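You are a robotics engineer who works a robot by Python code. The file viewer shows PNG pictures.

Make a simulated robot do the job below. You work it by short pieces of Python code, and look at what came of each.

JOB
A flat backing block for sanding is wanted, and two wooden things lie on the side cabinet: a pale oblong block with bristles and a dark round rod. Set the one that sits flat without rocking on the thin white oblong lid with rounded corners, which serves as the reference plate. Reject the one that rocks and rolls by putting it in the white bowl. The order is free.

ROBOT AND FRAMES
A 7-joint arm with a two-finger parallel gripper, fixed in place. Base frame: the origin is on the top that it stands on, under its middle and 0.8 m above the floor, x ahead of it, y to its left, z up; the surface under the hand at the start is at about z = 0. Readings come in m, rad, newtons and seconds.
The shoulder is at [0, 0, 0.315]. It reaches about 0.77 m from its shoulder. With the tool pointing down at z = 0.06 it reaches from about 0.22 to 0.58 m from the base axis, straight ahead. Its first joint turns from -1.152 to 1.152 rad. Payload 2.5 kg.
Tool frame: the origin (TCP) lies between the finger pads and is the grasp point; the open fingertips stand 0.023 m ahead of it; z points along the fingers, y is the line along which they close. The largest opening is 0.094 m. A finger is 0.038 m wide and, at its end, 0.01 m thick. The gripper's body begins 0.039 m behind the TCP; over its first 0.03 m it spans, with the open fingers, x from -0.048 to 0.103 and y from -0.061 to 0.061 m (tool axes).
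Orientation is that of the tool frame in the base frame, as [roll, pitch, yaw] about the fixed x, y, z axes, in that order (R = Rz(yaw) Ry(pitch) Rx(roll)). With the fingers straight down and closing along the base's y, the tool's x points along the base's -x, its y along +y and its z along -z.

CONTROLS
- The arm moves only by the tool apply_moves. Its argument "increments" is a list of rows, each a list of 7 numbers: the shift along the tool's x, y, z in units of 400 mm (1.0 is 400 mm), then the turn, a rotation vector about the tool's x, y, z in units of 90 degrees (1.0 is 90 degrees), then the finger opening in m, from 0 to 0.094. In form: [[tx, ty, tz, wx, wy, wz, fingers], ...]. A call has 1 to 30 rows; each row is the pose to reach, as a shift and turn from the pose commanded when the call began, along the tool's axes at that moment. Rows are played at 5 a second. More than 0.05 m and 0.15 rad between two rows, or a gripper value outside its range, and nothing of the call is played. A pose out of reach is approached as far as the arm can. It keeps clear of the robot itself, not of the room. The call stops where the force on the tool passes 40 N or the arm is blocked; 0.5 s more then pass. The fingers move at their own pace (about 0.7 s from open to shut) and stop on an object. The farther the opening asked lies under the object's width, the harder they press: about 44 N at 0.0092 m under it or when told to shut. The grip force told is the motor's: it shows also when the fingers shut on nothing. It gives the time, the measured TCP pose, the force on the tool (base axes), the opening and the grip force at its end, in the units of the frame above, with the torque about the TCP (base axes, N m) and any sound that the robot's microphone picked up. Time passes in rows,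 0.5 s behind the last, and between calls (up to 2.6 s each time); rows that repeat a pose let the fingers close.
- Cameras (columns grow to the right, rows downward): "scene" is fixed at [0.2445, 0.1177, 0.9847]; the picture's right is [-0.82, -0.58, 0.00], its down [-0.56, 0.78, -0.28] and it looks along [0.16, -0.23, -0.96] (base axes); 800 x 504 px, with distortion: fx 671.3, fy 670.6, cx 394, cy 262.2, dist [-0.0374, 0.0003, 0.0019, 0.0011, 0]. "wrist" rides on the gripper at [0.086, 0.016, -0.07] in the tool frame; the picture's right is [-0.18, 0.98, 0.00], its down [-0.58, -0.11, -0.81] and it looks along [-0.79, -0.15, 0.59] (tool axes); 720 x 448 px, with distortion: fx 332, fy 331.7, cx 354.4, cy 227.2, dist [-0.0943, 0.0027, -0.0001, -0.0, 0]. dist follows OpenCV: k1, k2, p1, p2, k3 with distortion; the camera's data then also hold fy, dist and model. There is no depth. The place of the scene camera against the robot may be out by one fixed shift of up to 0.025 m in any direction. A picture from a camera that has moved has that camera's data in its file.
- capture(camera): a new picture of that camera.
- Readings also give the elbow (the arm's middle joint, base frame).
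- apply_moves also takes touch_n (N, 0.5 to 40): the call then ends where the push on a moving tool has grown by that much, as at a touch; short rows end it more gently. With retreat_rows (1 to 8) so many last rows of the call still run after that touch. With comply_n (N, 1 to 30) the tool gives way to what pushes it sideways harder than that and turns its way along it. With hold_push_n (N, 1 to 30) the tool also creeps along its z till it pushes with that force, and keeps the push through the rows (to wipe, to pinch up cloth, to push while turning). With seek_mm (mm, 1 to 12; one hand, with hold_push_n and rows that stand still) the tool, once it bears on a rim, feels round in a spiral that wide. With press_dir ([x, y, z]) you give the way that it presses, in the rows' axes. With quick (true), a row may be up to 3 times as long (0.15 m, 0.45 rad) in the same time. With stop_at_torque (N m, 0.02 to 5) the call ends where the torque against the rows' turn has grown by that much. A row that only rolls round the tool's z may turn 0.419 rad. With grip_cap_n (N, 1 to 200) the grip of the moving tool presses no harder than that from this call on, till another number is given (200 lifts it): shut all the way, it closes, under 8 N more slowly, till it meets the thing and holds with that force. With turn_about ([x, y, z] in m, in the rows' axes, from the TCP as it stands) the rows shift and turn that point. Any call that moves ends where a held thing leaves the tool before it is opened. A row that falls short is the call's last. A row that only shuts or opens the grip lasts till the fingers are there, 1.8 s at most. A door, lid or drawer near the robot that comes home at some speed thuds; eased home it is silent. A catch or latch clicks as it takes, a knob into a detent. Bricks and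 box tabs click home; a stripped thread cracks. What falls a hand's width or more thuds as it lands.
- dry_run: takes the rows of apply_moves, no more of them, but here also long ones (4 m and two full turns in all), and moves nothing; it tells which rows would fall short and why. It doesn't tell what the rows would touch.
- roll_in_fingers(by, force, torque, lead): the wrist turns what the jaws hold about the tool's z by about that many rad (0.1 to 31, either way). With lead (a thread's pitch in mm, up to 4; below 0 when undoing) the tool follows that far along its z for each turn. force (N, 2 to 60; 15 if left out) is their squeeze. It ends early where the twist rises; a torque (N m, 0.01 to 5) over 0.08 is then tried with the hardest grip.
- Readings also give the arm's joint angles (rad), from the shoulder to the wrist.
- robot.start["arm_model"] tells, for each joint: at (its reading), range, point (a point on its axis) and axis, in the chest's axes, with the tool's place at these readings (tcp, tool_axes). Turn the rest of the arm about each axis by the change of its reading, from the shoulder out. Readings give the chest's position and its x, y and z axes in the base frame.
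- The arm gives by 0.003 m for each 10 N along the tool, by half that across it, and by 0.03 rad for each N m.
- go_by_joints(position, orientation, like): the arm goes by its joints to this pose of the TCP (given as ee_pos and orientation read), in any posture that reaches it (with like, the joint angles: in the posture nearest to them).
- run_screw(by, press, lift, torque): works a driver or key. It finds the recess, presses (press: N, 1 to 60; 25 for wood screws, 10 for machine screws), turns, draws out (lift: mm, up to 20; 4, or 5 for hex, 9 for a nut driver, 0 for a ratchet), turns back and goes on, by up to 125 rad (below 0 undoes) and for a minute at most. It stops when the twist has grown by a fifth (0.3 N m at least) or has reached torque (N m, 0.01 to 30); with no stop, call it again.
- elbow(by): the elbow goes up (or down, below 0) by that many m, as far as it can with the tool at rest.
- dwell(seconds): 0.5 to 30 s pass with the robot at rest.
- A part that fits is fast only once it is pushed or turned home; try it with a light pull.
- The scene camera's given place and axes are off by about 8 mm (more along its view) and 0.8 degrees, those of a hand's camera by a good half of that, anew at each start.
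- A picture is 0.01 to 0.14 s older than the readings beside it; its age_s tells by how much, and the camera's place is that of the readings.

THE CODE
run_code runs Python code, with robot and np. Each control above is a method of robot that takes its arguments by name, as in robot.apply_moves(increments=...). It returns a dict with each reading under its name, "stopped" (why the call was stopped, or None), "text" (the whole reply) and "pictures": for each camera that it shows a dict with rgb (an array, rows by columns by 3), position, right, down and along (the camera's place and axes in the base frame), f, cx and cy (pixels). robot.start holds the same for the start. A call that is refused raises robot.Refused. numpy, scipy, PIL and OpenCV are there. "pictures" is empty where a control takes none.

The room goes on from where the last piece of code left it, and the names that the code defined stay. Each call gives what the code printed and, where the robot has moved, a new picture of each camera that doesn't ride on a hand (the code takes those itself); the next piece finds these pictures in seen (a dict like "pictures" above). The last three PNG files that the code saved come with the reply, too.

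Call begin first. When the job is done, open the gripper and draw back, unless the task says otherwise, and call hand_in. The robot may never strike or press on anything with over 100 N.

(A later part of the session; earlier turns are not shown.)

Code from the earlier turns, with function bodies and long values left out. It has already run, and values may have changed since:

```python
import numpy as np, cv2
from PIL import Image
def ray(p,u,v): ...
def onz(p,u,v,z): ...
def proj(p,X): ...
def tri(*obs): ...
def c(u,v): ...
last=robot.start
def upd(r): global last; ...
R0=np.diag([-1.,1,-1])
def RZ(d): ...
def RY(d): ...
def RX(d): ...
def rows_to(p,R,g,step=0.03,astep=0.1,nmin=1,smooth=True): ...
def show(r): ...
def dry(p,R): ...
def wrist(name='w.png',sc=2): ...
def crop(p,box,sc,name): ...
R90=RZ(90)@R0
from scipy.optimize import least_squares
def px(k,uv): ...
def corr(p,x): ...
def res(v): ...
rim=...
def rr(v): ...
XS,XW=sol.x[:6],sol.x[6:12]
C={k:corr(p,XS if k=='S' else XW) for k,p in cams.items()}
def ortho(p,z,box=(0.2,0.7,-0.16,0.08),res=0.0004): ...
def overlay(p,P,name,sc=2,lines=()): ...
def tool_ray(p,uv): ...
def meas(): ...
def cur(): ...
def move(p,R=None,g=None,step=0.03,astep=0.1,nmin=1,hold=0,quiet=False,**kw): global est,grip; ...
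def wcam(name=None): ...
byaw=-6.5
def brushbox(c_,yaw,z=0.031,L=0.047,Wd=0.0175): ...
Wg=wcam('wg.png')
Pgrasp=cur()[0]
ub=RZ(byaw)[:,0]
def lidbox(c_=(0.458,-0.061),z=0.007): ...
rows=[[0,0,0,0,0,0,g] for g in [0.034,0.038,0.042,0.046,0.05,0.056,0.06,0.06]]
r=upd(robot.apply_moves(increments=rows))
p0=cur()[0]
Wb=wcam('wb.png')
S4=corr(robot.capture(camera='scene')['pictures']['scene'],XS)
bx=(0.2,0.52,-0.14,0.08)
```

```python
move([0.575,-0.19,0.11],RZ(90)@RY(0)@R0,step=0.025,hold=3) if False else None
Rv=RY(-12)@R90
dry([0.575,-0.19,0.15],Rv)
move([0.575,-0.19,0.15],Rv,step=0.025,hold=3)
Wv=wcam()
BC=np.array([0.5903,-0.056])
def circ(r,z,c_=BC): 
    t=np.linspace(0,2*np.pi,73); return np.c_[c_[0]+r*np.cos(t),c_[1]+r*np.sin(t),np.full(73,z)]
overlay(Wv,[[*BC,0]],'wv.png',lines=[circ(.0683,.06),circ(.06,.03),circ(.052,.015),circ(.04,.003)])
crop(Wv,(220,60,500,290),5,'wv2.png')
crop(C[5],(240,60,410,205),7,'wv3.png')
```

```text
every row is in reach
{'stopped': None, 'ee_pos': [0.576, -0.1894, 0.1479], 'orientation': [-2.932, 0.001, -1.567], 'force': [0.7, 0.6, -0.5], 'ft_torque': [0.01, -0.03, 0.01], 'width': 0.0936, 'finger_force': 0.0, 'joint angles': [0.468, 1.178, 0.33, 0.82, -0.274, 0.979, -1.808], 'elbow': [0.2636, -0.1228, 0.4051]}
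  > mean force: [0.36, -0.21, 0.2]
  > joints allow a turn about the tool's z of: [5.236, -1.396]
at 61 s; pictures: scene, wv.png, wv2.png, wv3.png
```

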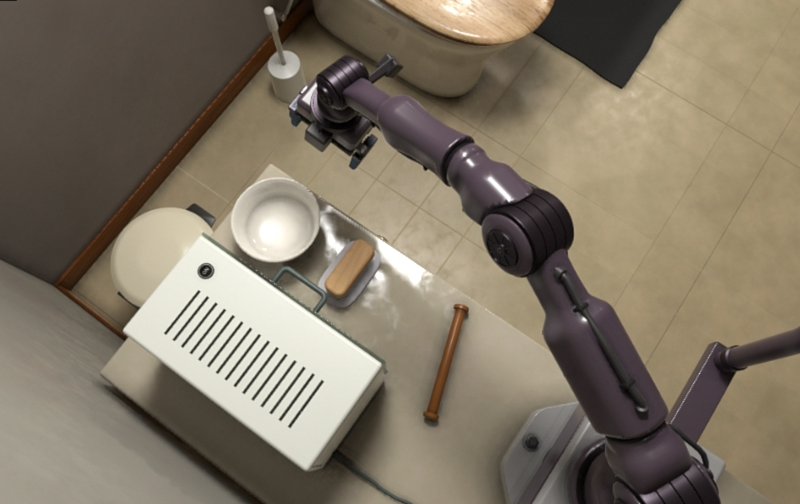

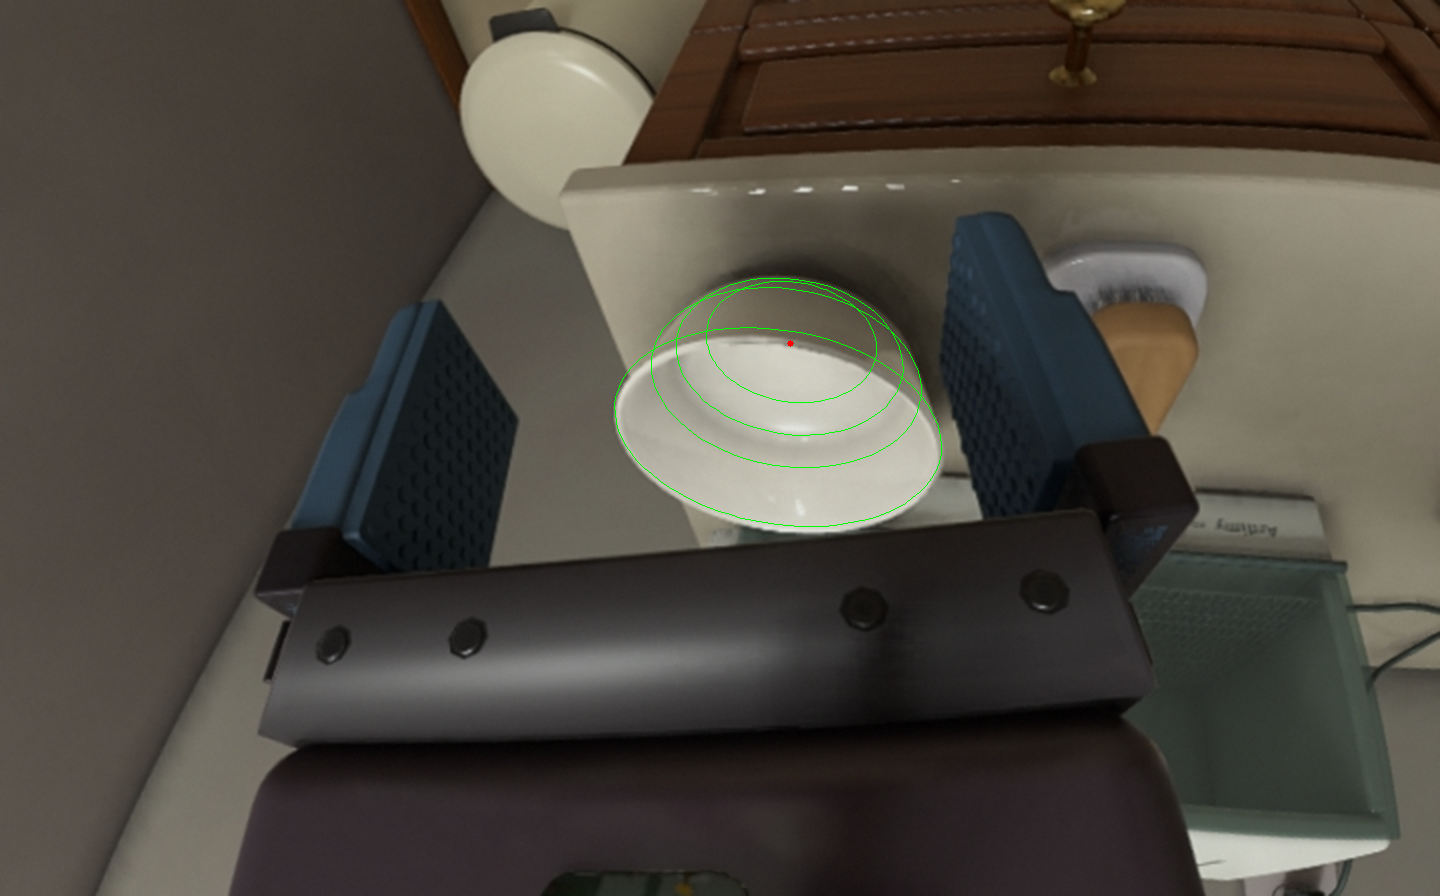

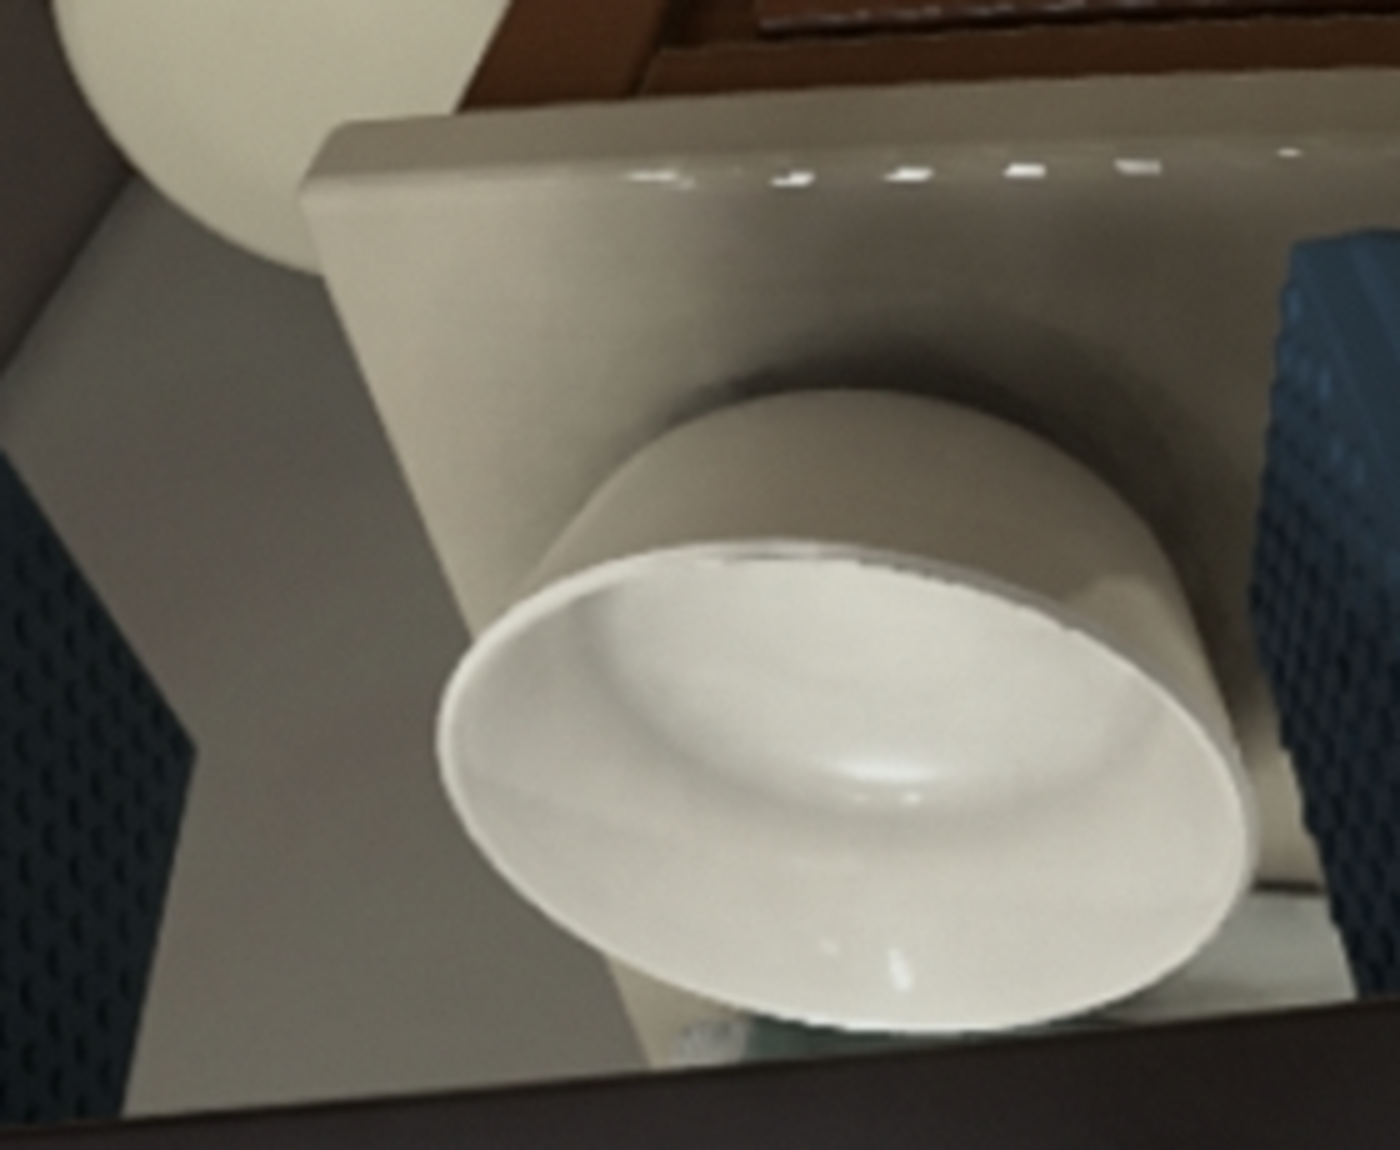

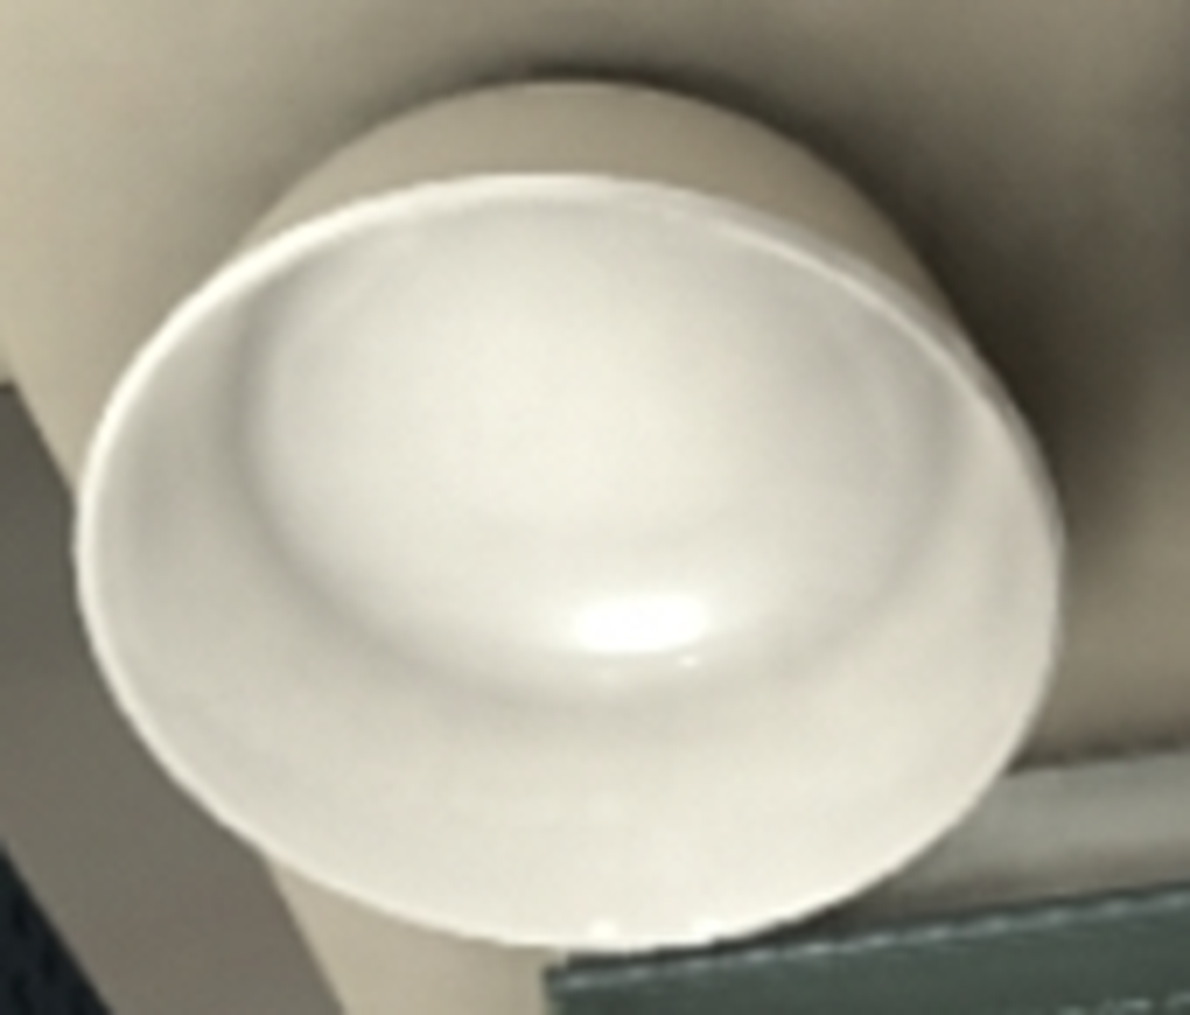

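```python
C['v']=Wv
def v2(u,v): return ((220+u/5)*2,(60+v/5)*2)
def v3(u,v): return ((240+u/7)*2,(60+v/7)*2)
rim['v']=[v2(437,745),v2(750,540),v2(1258,830),v2(940,1035),v2(600,945),v2(1100,640),v2(550,590),v2(1150,985)]
rim[5]=[v3(75,545),v3(545,173),v3(1065,560),v3(620,950),v3(270,850),v3(900,290),v3(240,255),v3(950,815)]
sb=least_squares(rr,[.57,-.05,.07,.065]); print('rim',sb.x,np.abs(sb.fun).max()); BC=sb.x[:2]; RIM=sb.x[2:]
ring={'v':[v2(590,640),v2(700,755),v2(900,820),v2(1100,770)],5:[v3(238,400),v3(340,600),v3(600,708),v3(880,610),v3(950,440)],'S':[c(185,340),c(330,225),c(455,340)]}
s2=least_squares(lambda v:[np.linalg.norm(onz(C[k],*px(k,uv),v[0])[:2]-BC)-v[1] for k in ring for uv in ring[k]],[.02,.05]); print('ring',s2.x,s2.fun)
A=np.array([0.2847,-0.1133,0.0117]); B=np.array([0.233,0.047,0.0117])
d=(A-B)/np.linalg.norm(A-B); ryaw=np.degrees(np.arctan2(d[1],d[0])); alpha=3
Rr=RZ(ryaw)@RY(alpha)@R0
G=B+0.068*d
Pr=G-Rr[:,2]*0.0145; print(Pr,ryaw)
move([0.36,-0.13,0.2],R0,step=0.03,quiet=True)
dry(Pr+[0,0,0.09],Rr)
move(Pr+[0,0,0.10],Rr,g=0.06,step=0.02,quiet=True)
move(Pr+[0,0,0.04],Rr,step=0.015,hold=2)
Wr=wcam()
p0,Rc=cur()
nr=np.cross([0,0,1],d)
overlay(Wr,[p0+Rc@[x,y,.023] for x in(-.019,.019) for y in(-.03,.03)]+[A,G],'wr.png',lines=[np.linspace(B,A,10)+k*0.008*nr for k in(-1,1)])
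```

```text
rim [ 0.5887 -0.0563  0.0626  0.0678] 0.004420085453760714
ring [0.0219 0.0529] [ 0.0004 -0.001   0.0016  0.0011 -0.0002 -0.0021 -0.0012  0.0006  0.0002
  0.001  -0.0003  0.    ]
[ 0.2541 -0.0184  0.0262] -72.1244364325816
every row is in reach
{'stopped': None, 'ee_pos': [0.2549, -0.0184, 0.0661], 'orientation': [-3.138, -0.049, 1.885], 'force': [0.0, -0.3, 0.7], 'ft_torque': [-0.05, -0.01, -0.03], 'width': 0.0607, 'finger_force': 0.3, 'joint angles': [0.082, 0.667, -0.019, 2.393, 0.51, 0.119, 0.651], 'elbow': [0.2092, -0.0166, 0.5344]}
  > mean force: [-0.1, -0.28, -0.1]
  > joints allow a turn about the tool's z of: [3.142, -5.411]
at 69 s; pictures: scene, wr.png
```

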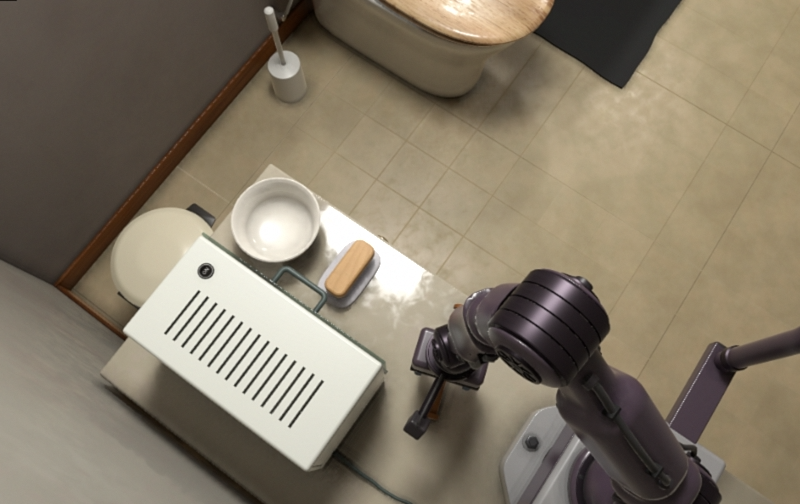

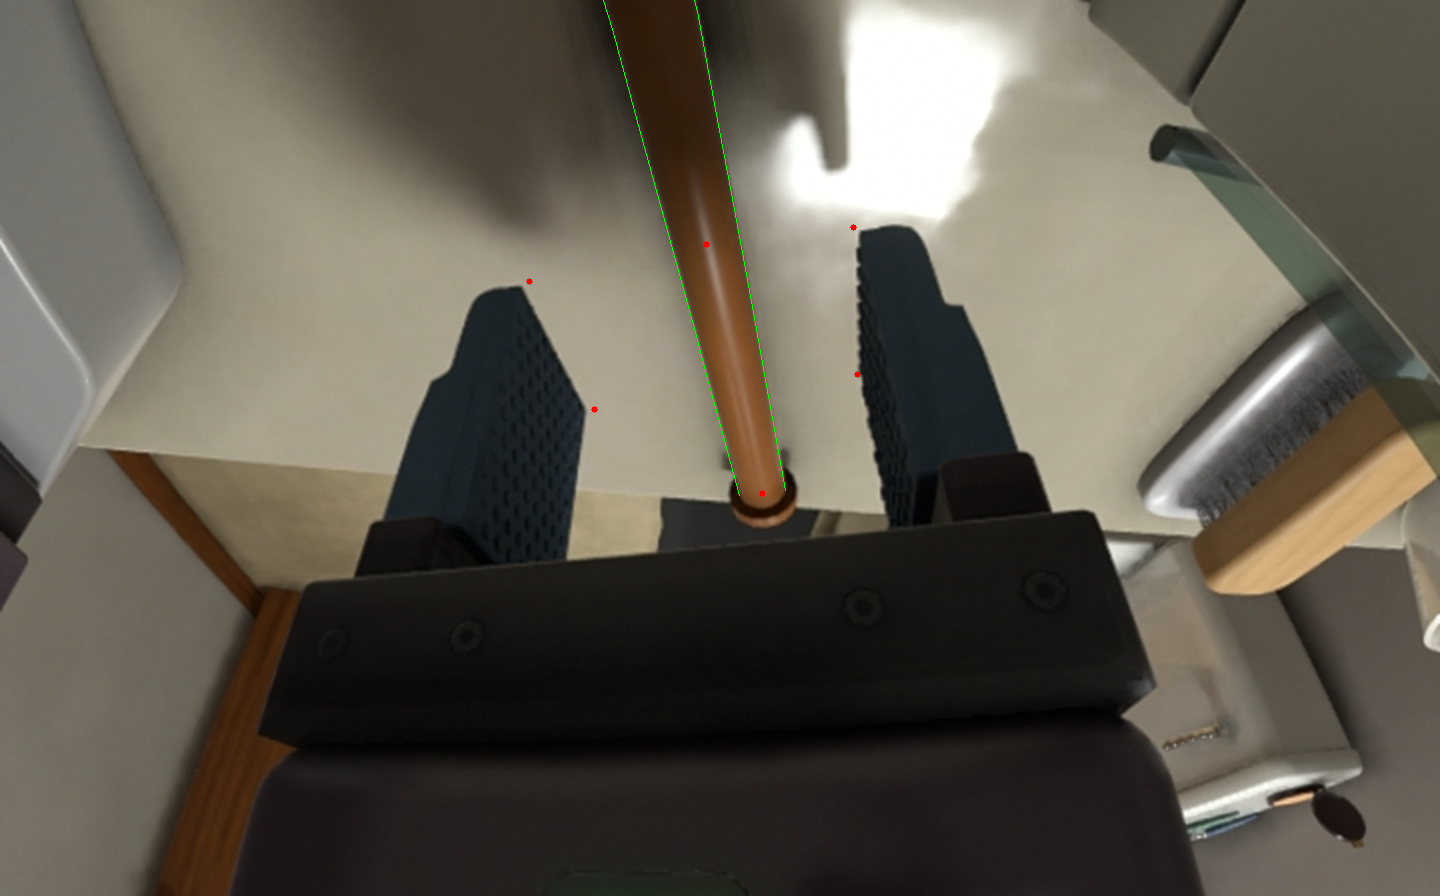

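```python
move(Pr+[0,0,0.012],Rr,step=0.008,g=0.05,touch_n=3,quiet=True)
if not last['stopped']: move(Pr,Rr,step=0.003,hold=1,touch_n=3)
Wr=wcam()
p0,Rc=cur(); print(p0)
overlay(Wr,[A,G],'wr.png',lines=[np.linspace(B,A,10)+k*0.008*nr for k in(-1,1)])
```

```text
{'stopped': None, 'ee_pos': [0.2537, -0.0168, 0.0262], 'orientation': [3.138, -0.054, 1.884], 'force': [0.5, 0.7, 0.4], 'ft_torque': [-0.03, 0.02, 0.02], 'width': 0.0498, 'finger_force': 0.1, 'joint angles': [0.188, 0.831, 0.082, 2.346, 0.504, -0.017, 0.62], 'elbow': [0.2361, -0.0449, 0.4988]}
  > joints allow a turn about the tool's z of: [3.491, -5.76]
[ 0.254  -0.018   0.0262]
at 72 s; pictures: scene, wr.png
```

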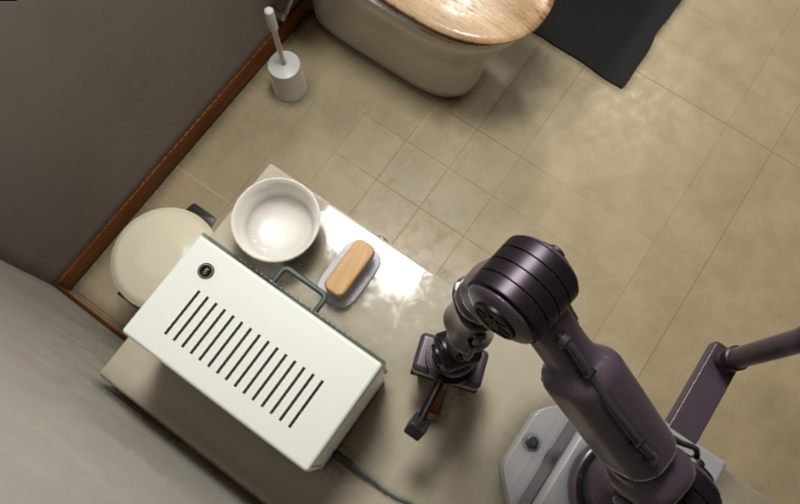

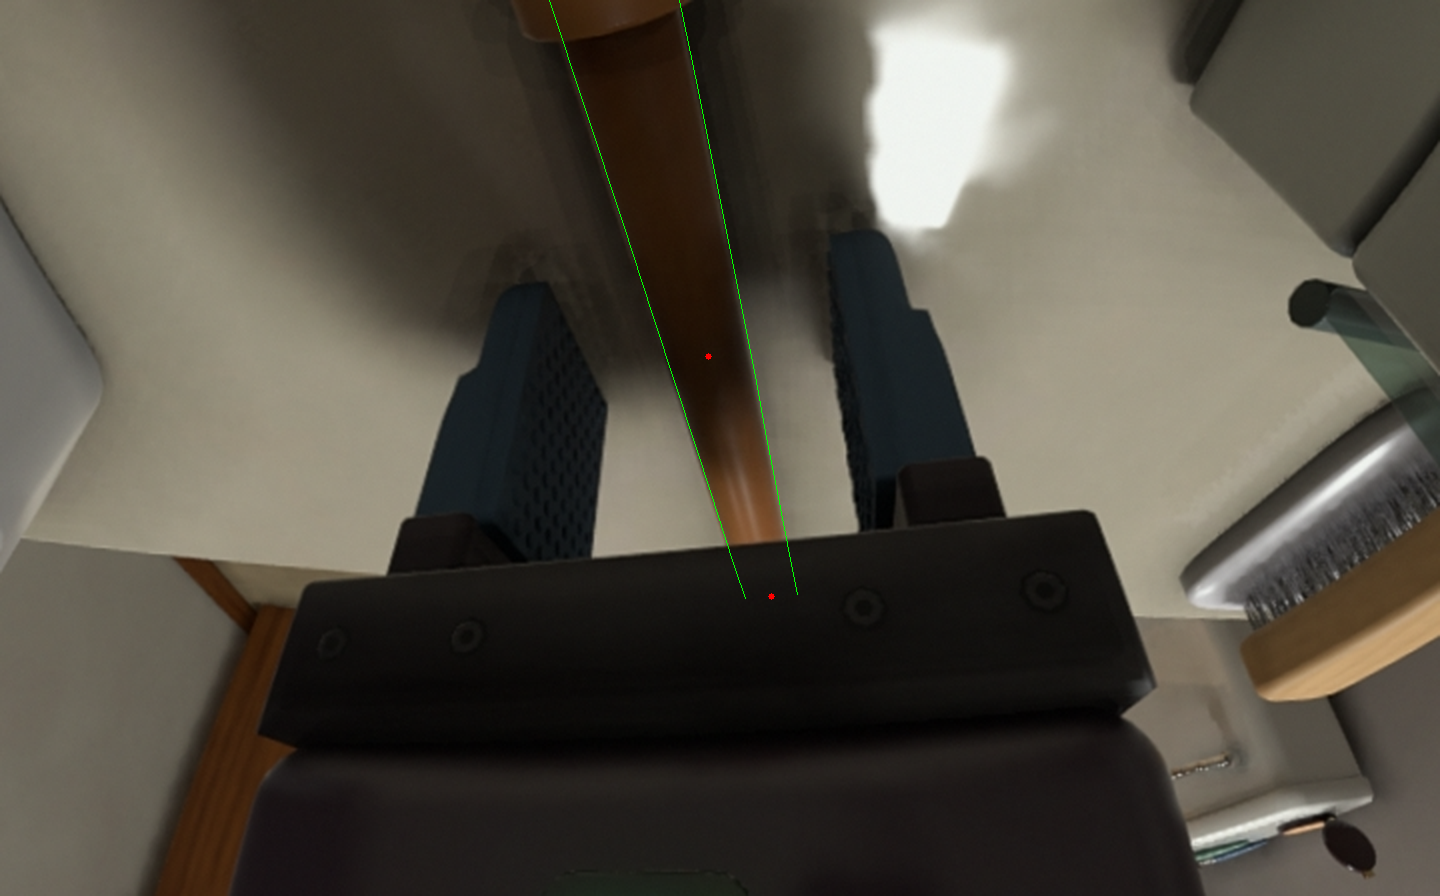

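```python
rows=[[0,0,0,0,0,0,g] for g in [0.04,0.03,0.024,0.02,0,0,0,0]]
r=upd(robot.apply_moves(increments=rows,grip_cap_n=20)); show(r); grip=0.0
Wr=wcam('wr.png')
pg,Rg=cur()
Bt=Rg.T@(B-pg); At=Rg.T@(A-pg); print(Bt,At)
if 0.01<r['width']<0.02:
    move(pg+[0,0,0.02],Rr,step=0.006,quiet=True)
    move([0.27,-0.06,0.13],Rr,step=0.02,hold=2)
    Wr2=wcam('wr2.png')
```

```text
{'stopped': None, 'ee_pos': [0.2541, -0.0169, 0.0261], 'orientation': [-3.142, -0.05, 1.886], 'force': [-0.1, -0.5, 0.1], 'ft_torque': [-0.02, -0.03, -0.01], 'width': 0.0147, 'finger_force': 16.2, 'joint angles': [0.171, 0.831, 0.068, 2.342, 0.51, -0.009, 0.623], 'elbow': [0.2387, -0.0361, 0.4965]}
  > mean force: [0.04, -0.04, -0.09]
  > joints allow a turn about the tool's z of: [3.491, -5.76]
[ 0.0675 -0.      0.0181] [-0.1007 -0.0001  0.0092]
{'stopped': None, 'ee_pos': [0.2689, -0.0607, 0.1291], 'orientation': [-3.141, -0.051, 1.885], 'force': [-0.1, 0.1, 0.3], 'ft_torque': [0.01, -0.01, -0.01], 'width': 0.0147, 'finger_force': 17.0, 'joint angles': [0.037, 0.459, -0.227, 2.351, 0.379, 0.394, 0.66], 'elbow': [0.1545, -0.0109, 0.5717]}
  > mean force: [0.05, -0.32, 0.5]
  > joints allow a turn about the tool's z of: [2.967, -4.887]
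at 78 s; pictures: scene, wr.png, wr2.png
```

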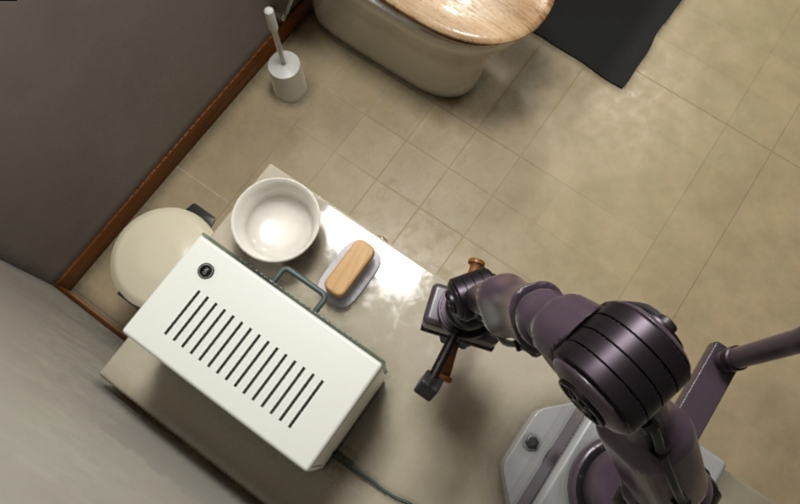

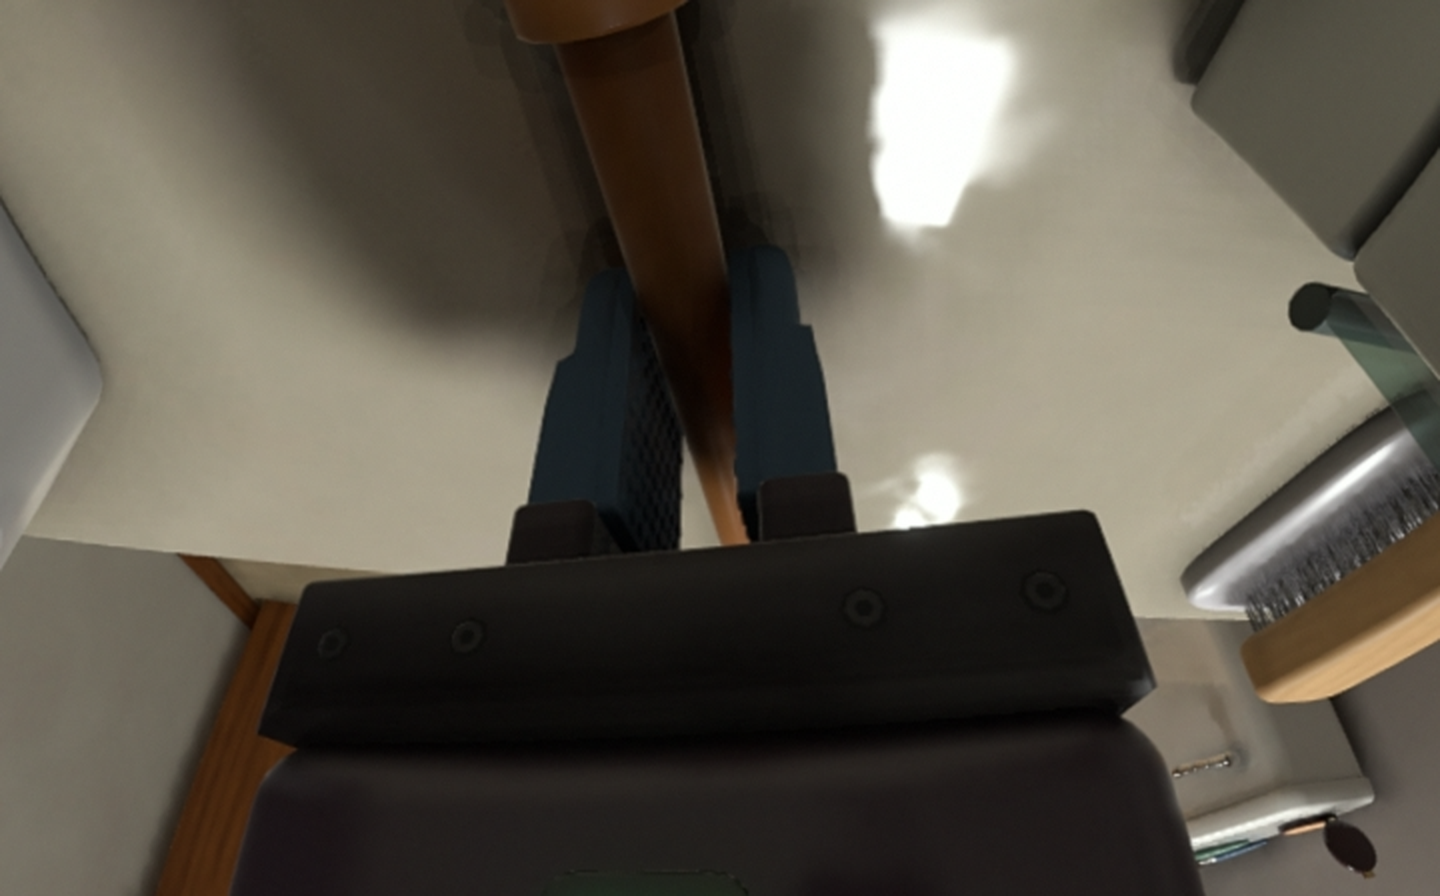

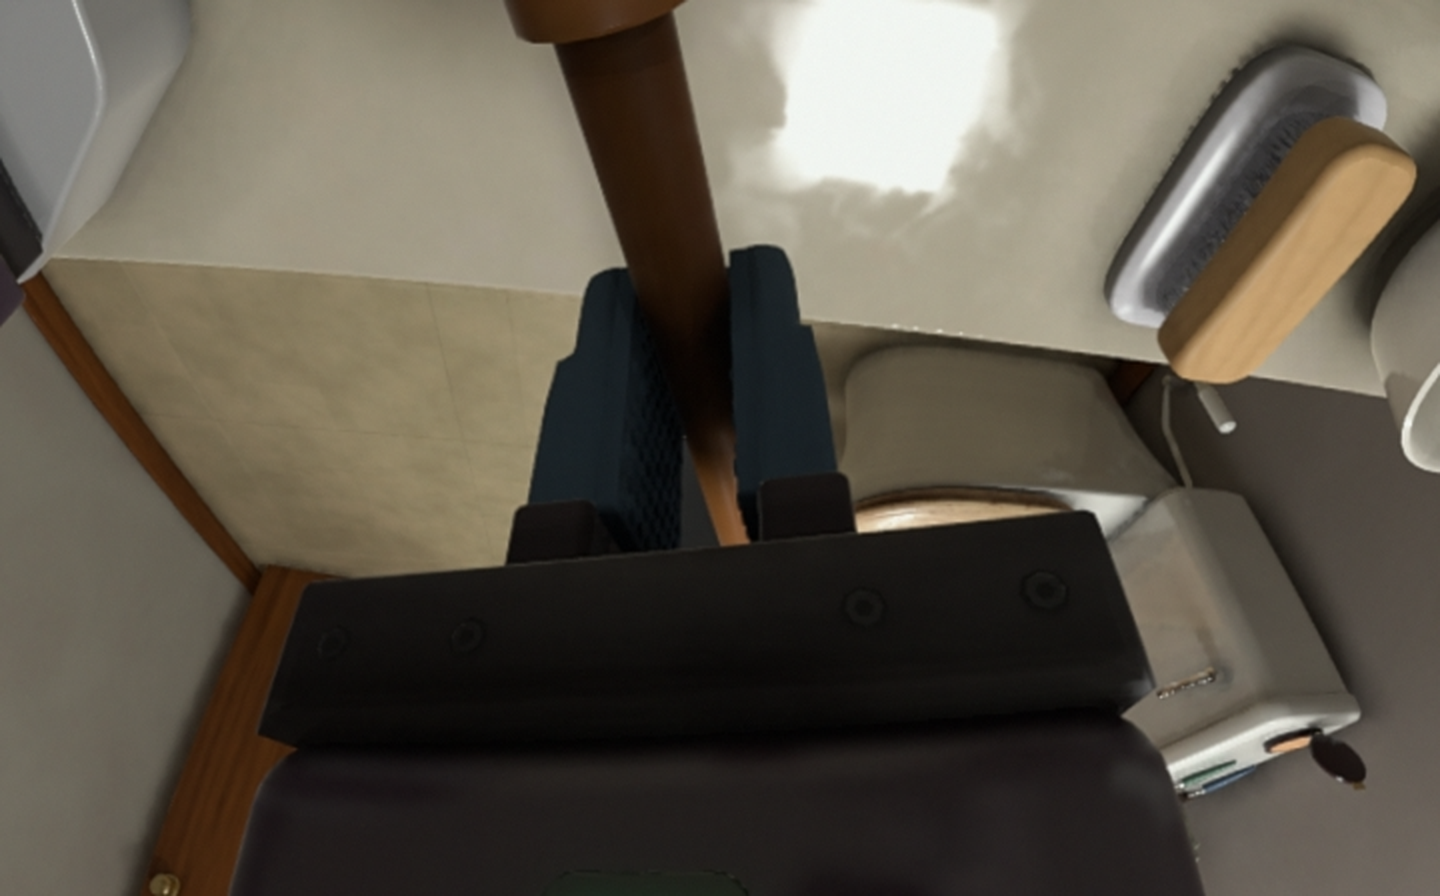

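```python
theta=23; psi=5
Rp=RZ(psi)@RY(-theta+alpha)@R0
Bgoal=np.array([*BC,0.026])+RZ(psi)@[-0.043,0,0]
Pp=Bgoal-Rp@Bt; print(Pp,Pp+Rp@At)
move([0.33,-0.10,0.16],RZ(psi)@R0,step=0.02,astep=0.08,quiet=True)
dry(Pp+[0,-0.03,0.10],Rp); dry(Pp,Rp)
move(Pp+[0,-0.035,0.10],Rp,step=0.018,hold=1,quiet=True)
move(Pp+[0,0,0.055],Rp,step=0.01,hold=2,touch_n=4)
Wp=wcam()
p0,Rc=cur()
overlay(Wp,[p0+Rc@Bt],'wp.png',lines=[circ(RIM[1],RIM[0],BC),circ(.0529,.022,BC)])
S5=corr(robot.capture(camera='scene')['pictures']['scene'],XS)
print(proj(S5,[p0+Rc@Bt,p0+Rc@At]))
crop(S5,(170,110,400,330),5,'s5.png')
```

```text
[ 0.6029 -0.055   0.0661] [ 0.7003 -0.0466  0.0919]
every row is in reach
every row is in reach
{'stopped': None, 'ee_pos': [0.6026, -0.0552, 0.1206], 'orientation': [3.138, 0.346, -3.058], 'force': [-0.1, 0.8, 0.3], 'ft_torque': [0.0, 0.06, -0.01], 'width': 0.0147, 'finger_force': 16.0, 'joint angles': [0.141, 1.117, 0.061, 1.028, 0.031, 0.66, -0.23], 'elbow': [0.2803, -0.0411, 0.4228]}
  > mean force: [0.32, -0.26, 0.13]
  > joints allow a turn about the tool's z of: [3.665, -3.142]
[[297.6546 227.9634]
 [199.208  161.7761]]
at 88 s; pictures: scene, wp.png, s5.png
```

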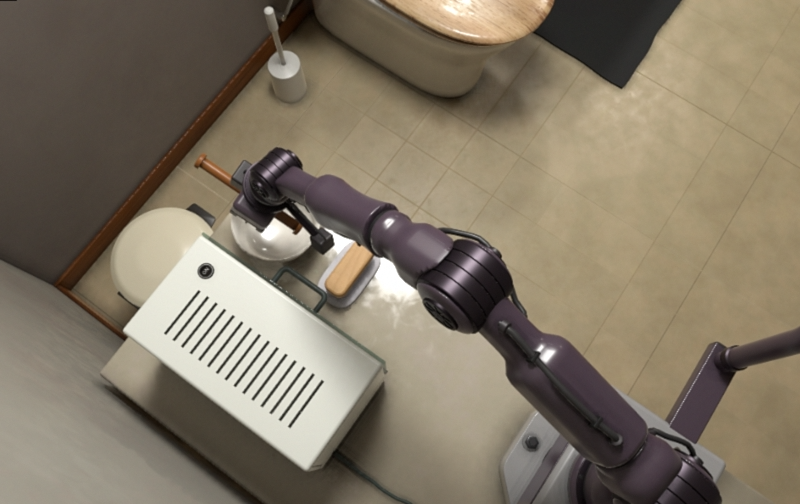

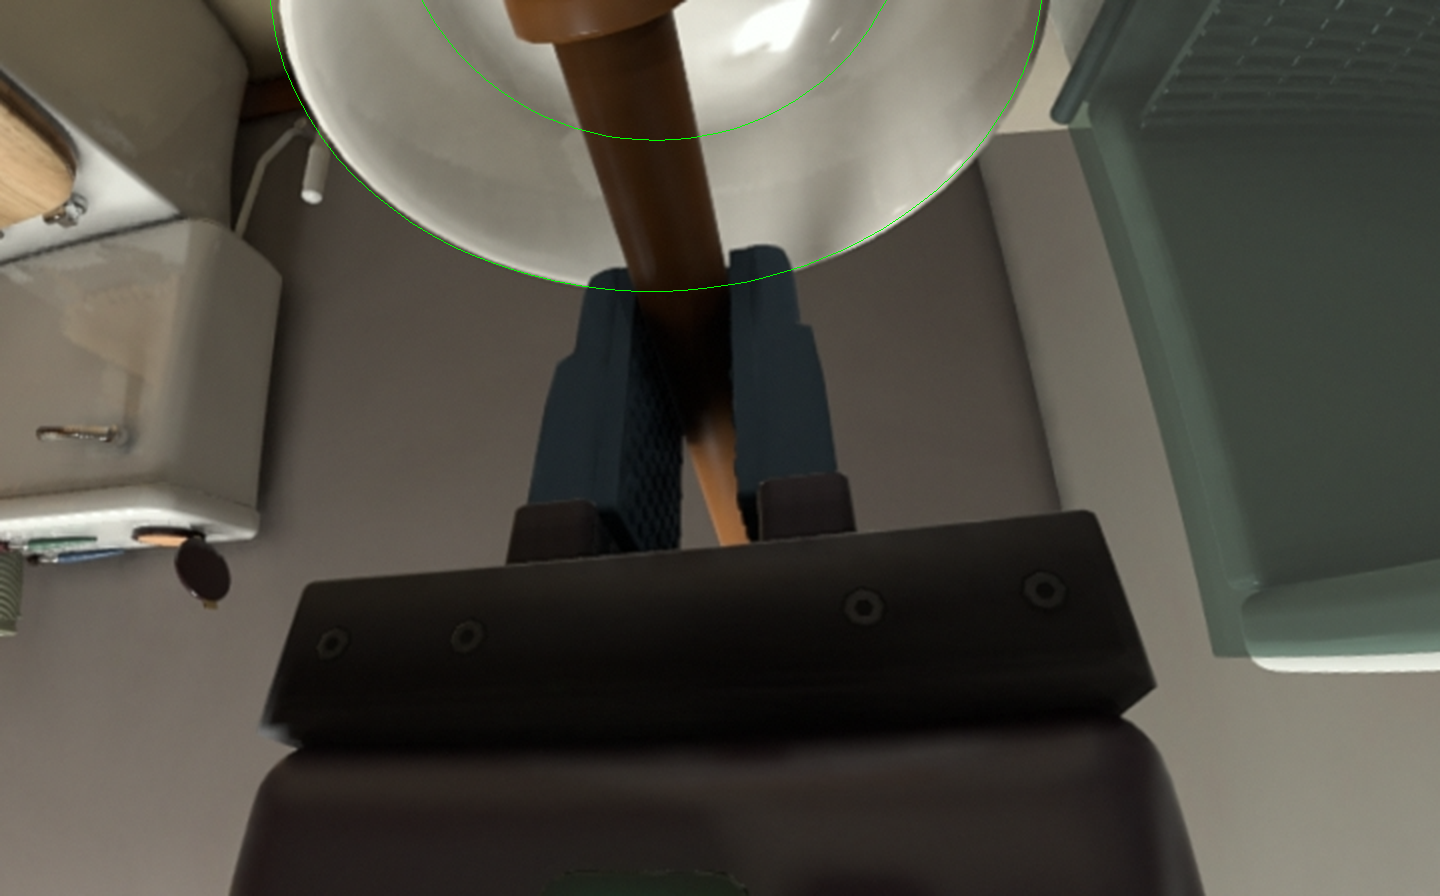

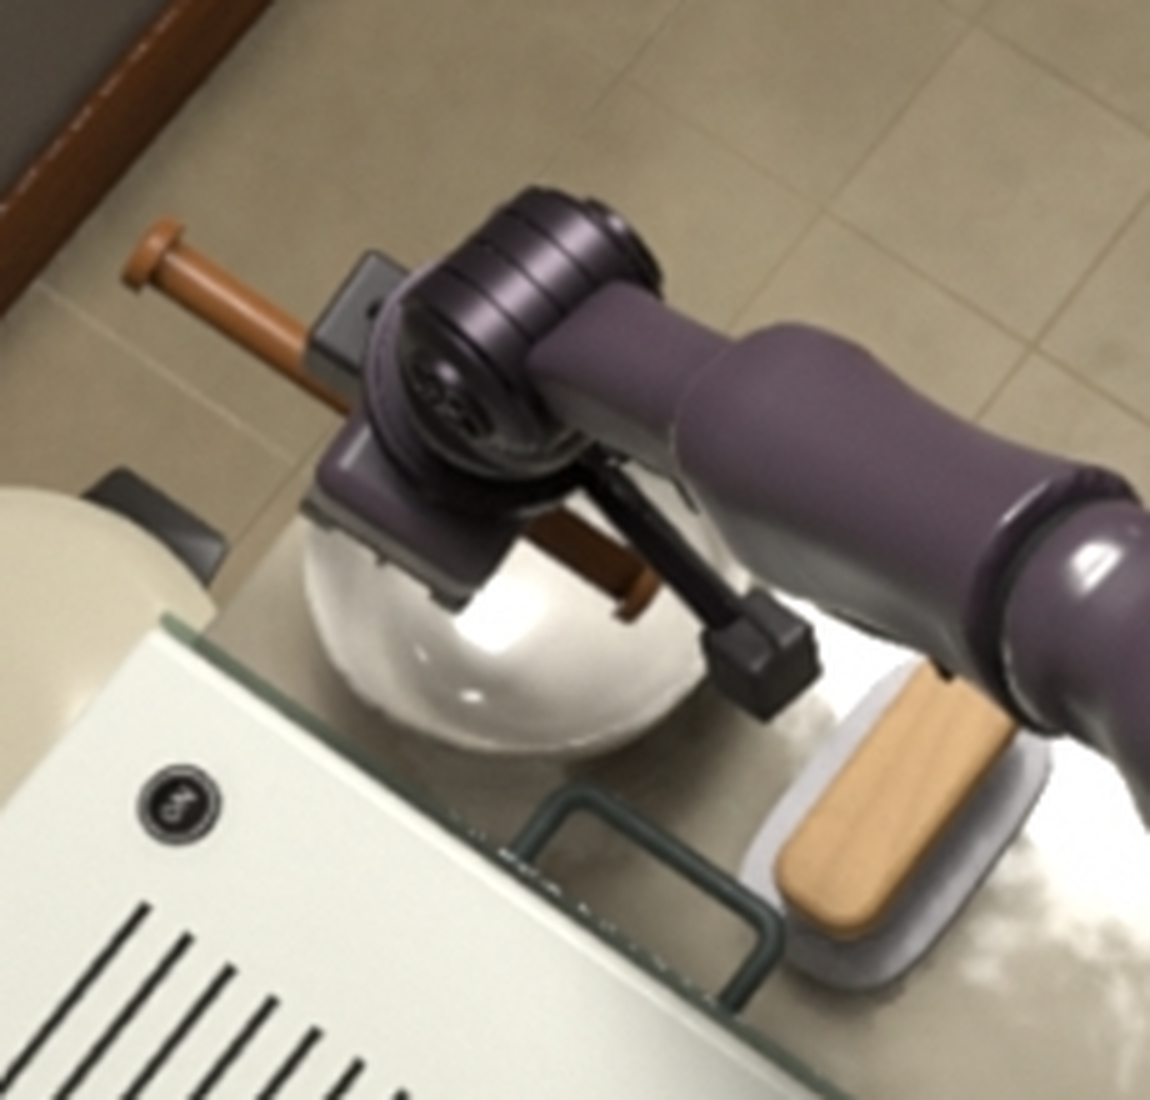

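```python
move(Pp+[0,0,0.012],Rp,step=0.005,touch_n=2.5)
if not last['stopped']:
    move(Pp+[0,0,-0.008],Rp,step=0.001,touch_n=2.0)
r=upd(robot.dwell(seconds=1.0)); print(r['text'])
Wp=wcam()
p0,Rc=cur(); print(p0-Pp,p0+Rc@Bt)
overlay(Wp,[p0+Rc@Bt],'wp.png',lines=[circ(RIM[1],RIM[0],BC),circ(.0529,.022,BC)])
S5=corr(robot.capture(camera='scene')['pictures']['scene'],XS)
crop(S5,(170,110,400,330),5,'s5.png')
```

```text
{'stopped': None, 'ee_pos': [0.6027, -0.0556, 0.0799], 'orientation': [-3.137, 0.352, -3.054], 'force': [-0.7, -0.2, 0.1], 'ft_torque': [0.0, -0.02, 0.02], 'width': 0.0147, 'finger_force': 16.4, 'joint angles': [0.138, 1.211, 0.058, 0.997, 0.028, 0.59, -0.234], 'elbow': [0.2879, -0.0354, 0.3945]}
  > joints allow a turn about the tool's z of: [3.665, -3.142]
{'stopped': "stopped in row 16: the force on the tool changed by as much as was asked; the commanded pose now lies on the row's line, as far along as the tool got", 'ee_pos': [0.6034, -0.0555, 0.0658], 'orientation': [-3.137, 0.354, -3.055], 'force': [-0.5, 0.2, 0.6], 'ft_torque': [-0.01, -0.01, 0.01], 'width': 0.0147, 'finger_force': 17.0, 'joint angles': [0.138, 1.243, 0.059, 0.979, 0.028, 0.574, -0.236], 'elbow': [0.2926, -0.0393, 0.3869]}
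  > joints allow a turn about the tool's z of: [3.665, -3.142]
  > stopped in row 16: the force on the tool changed by as much as was asked; the commanded pose now lies on the row's line, as far along as the tool got
t: 95.0
ee_pos: [0.6035, -0.0555, 0.0659]
orientation: [-3.137, 0.354, -3.054]
force: [-1.2, 0.1, 1.0]
mean force: [-0.72, 0.07, 0.72]
ft_torque: [-0.01, -0.04, 0.0]
width: 0.0147
finger_force: 17.1
joint angles: [0.138, 1.243, 0.059, 0.979, 0.028, 0.576, -0.236]
elbow: [0.2926, -0.0393, 0.3869]
chest position: [0.0003, 0.0004, 0.3156]
chest axes: [[1.0, 0.0, 0.0], [0.0, 1.0, 0.0], [0.0, 0.0, 1.0]]
[ 0.0005 -0.0005 -0.0003] [ 0.5466 -0.0605  0.0255]
at 95 s; pictures: scene, wp.png, s5.png
```

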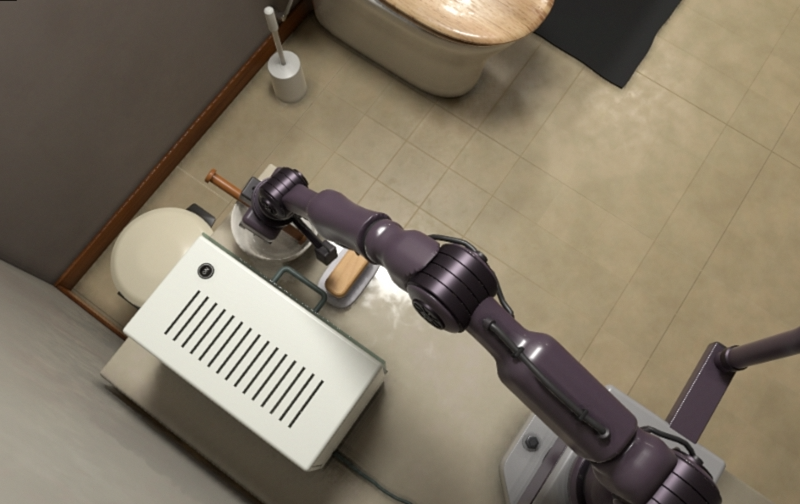

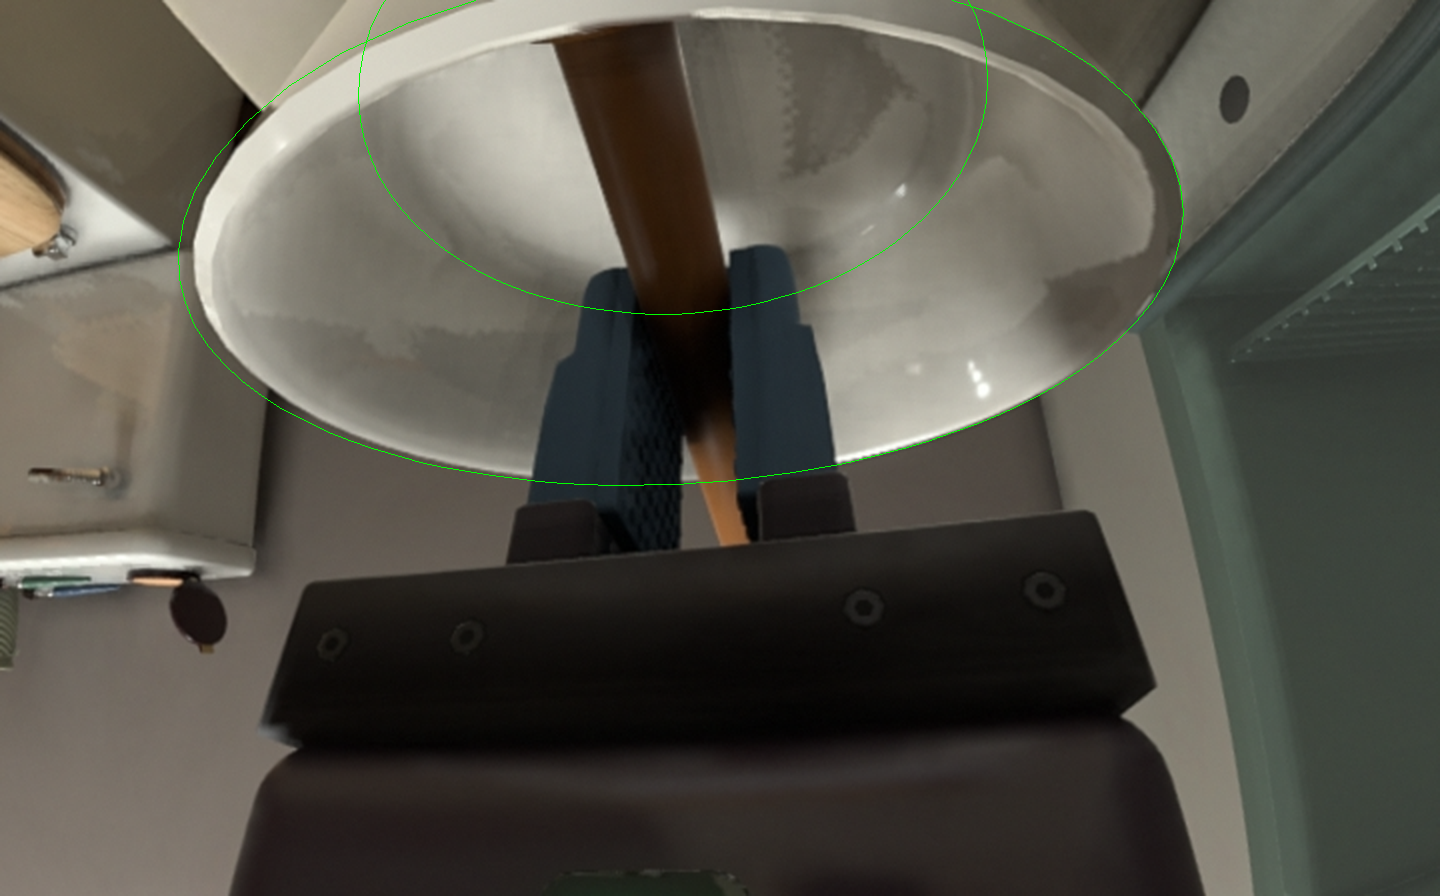

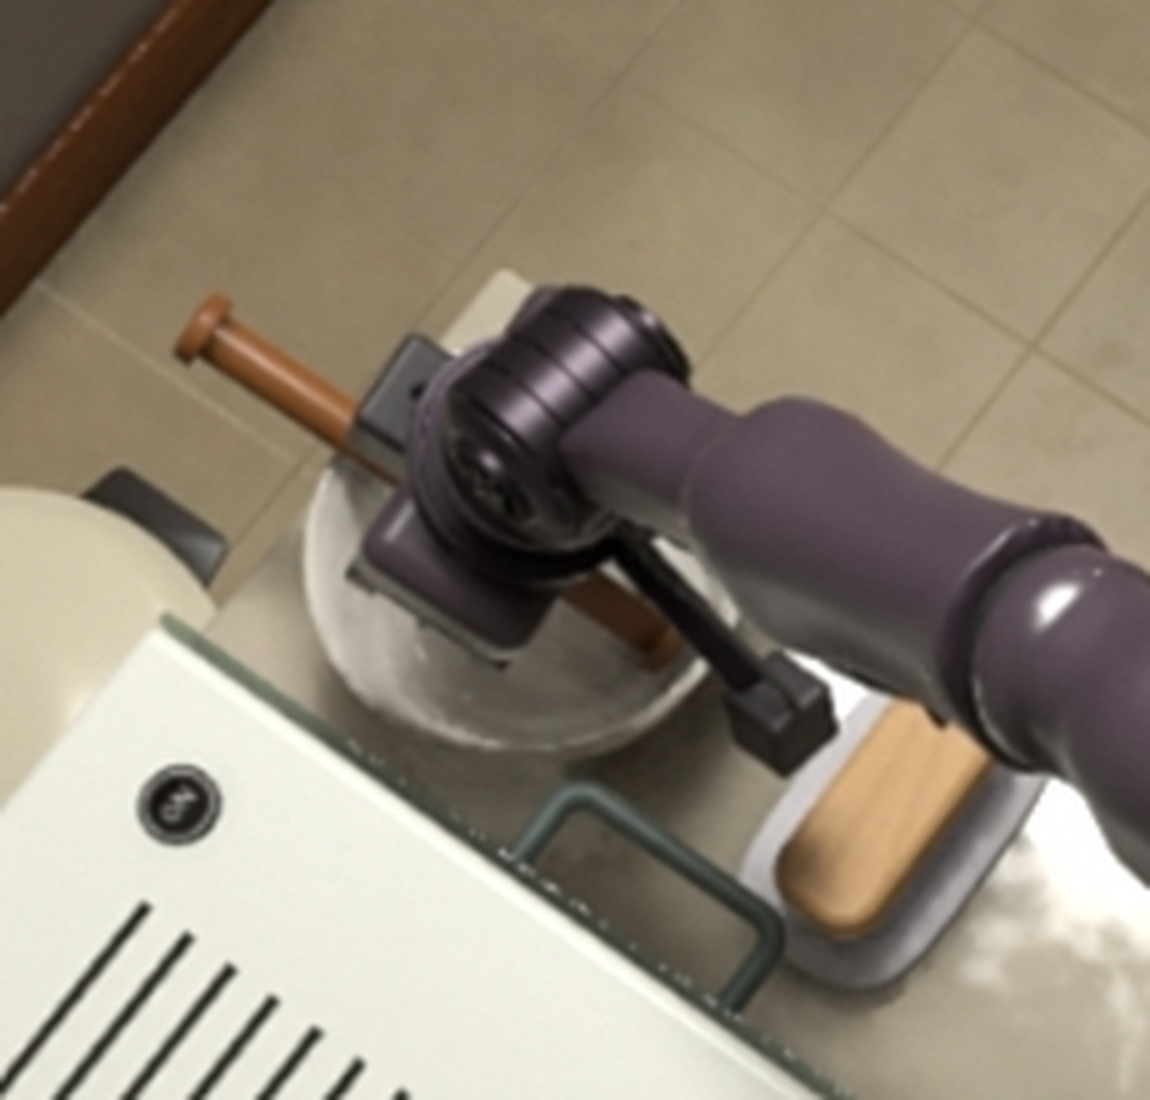

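```python
rows=[[0,0,0,0,0,0,g] for g in [0.018]*4+[0.021]*4]
r=upd(robot.apply_moves(increments=rows)); show(r); grip=0.021
r=upd(robot.dwell(seconds=1.0))
Wp=wcam('wp.png')
S5=corr(robot.capture(camera='scene')['pictures']['scene'],XS)
crop(S5,(170,110,400,330),5,'s5.png')
```

```text
{'stopped': None, 'ee_pos': [0.6036, -0.0547, 0.0652], 'orientation': [3.14, 0.349, -3.056], 'force': [-0.1, 0.4, -0.2], 'ft_torque': [0.02, -0.02, 0.0], 'width': 0.0209, 'finger_force': 0.1, 'joint angles': [0.14, 1.243, 0.063, 0.977, 0.03, 0.579, -0.237], 'elbow': [0.2926, -0.0393, 0.3869]}
  > mean force: [-0.01, -0.08, -0.08]
  > joints allow a turn about the tool's z of: [3.665, -3.142]
at 98 s; pictures: scene, wp.png, s5.png
```

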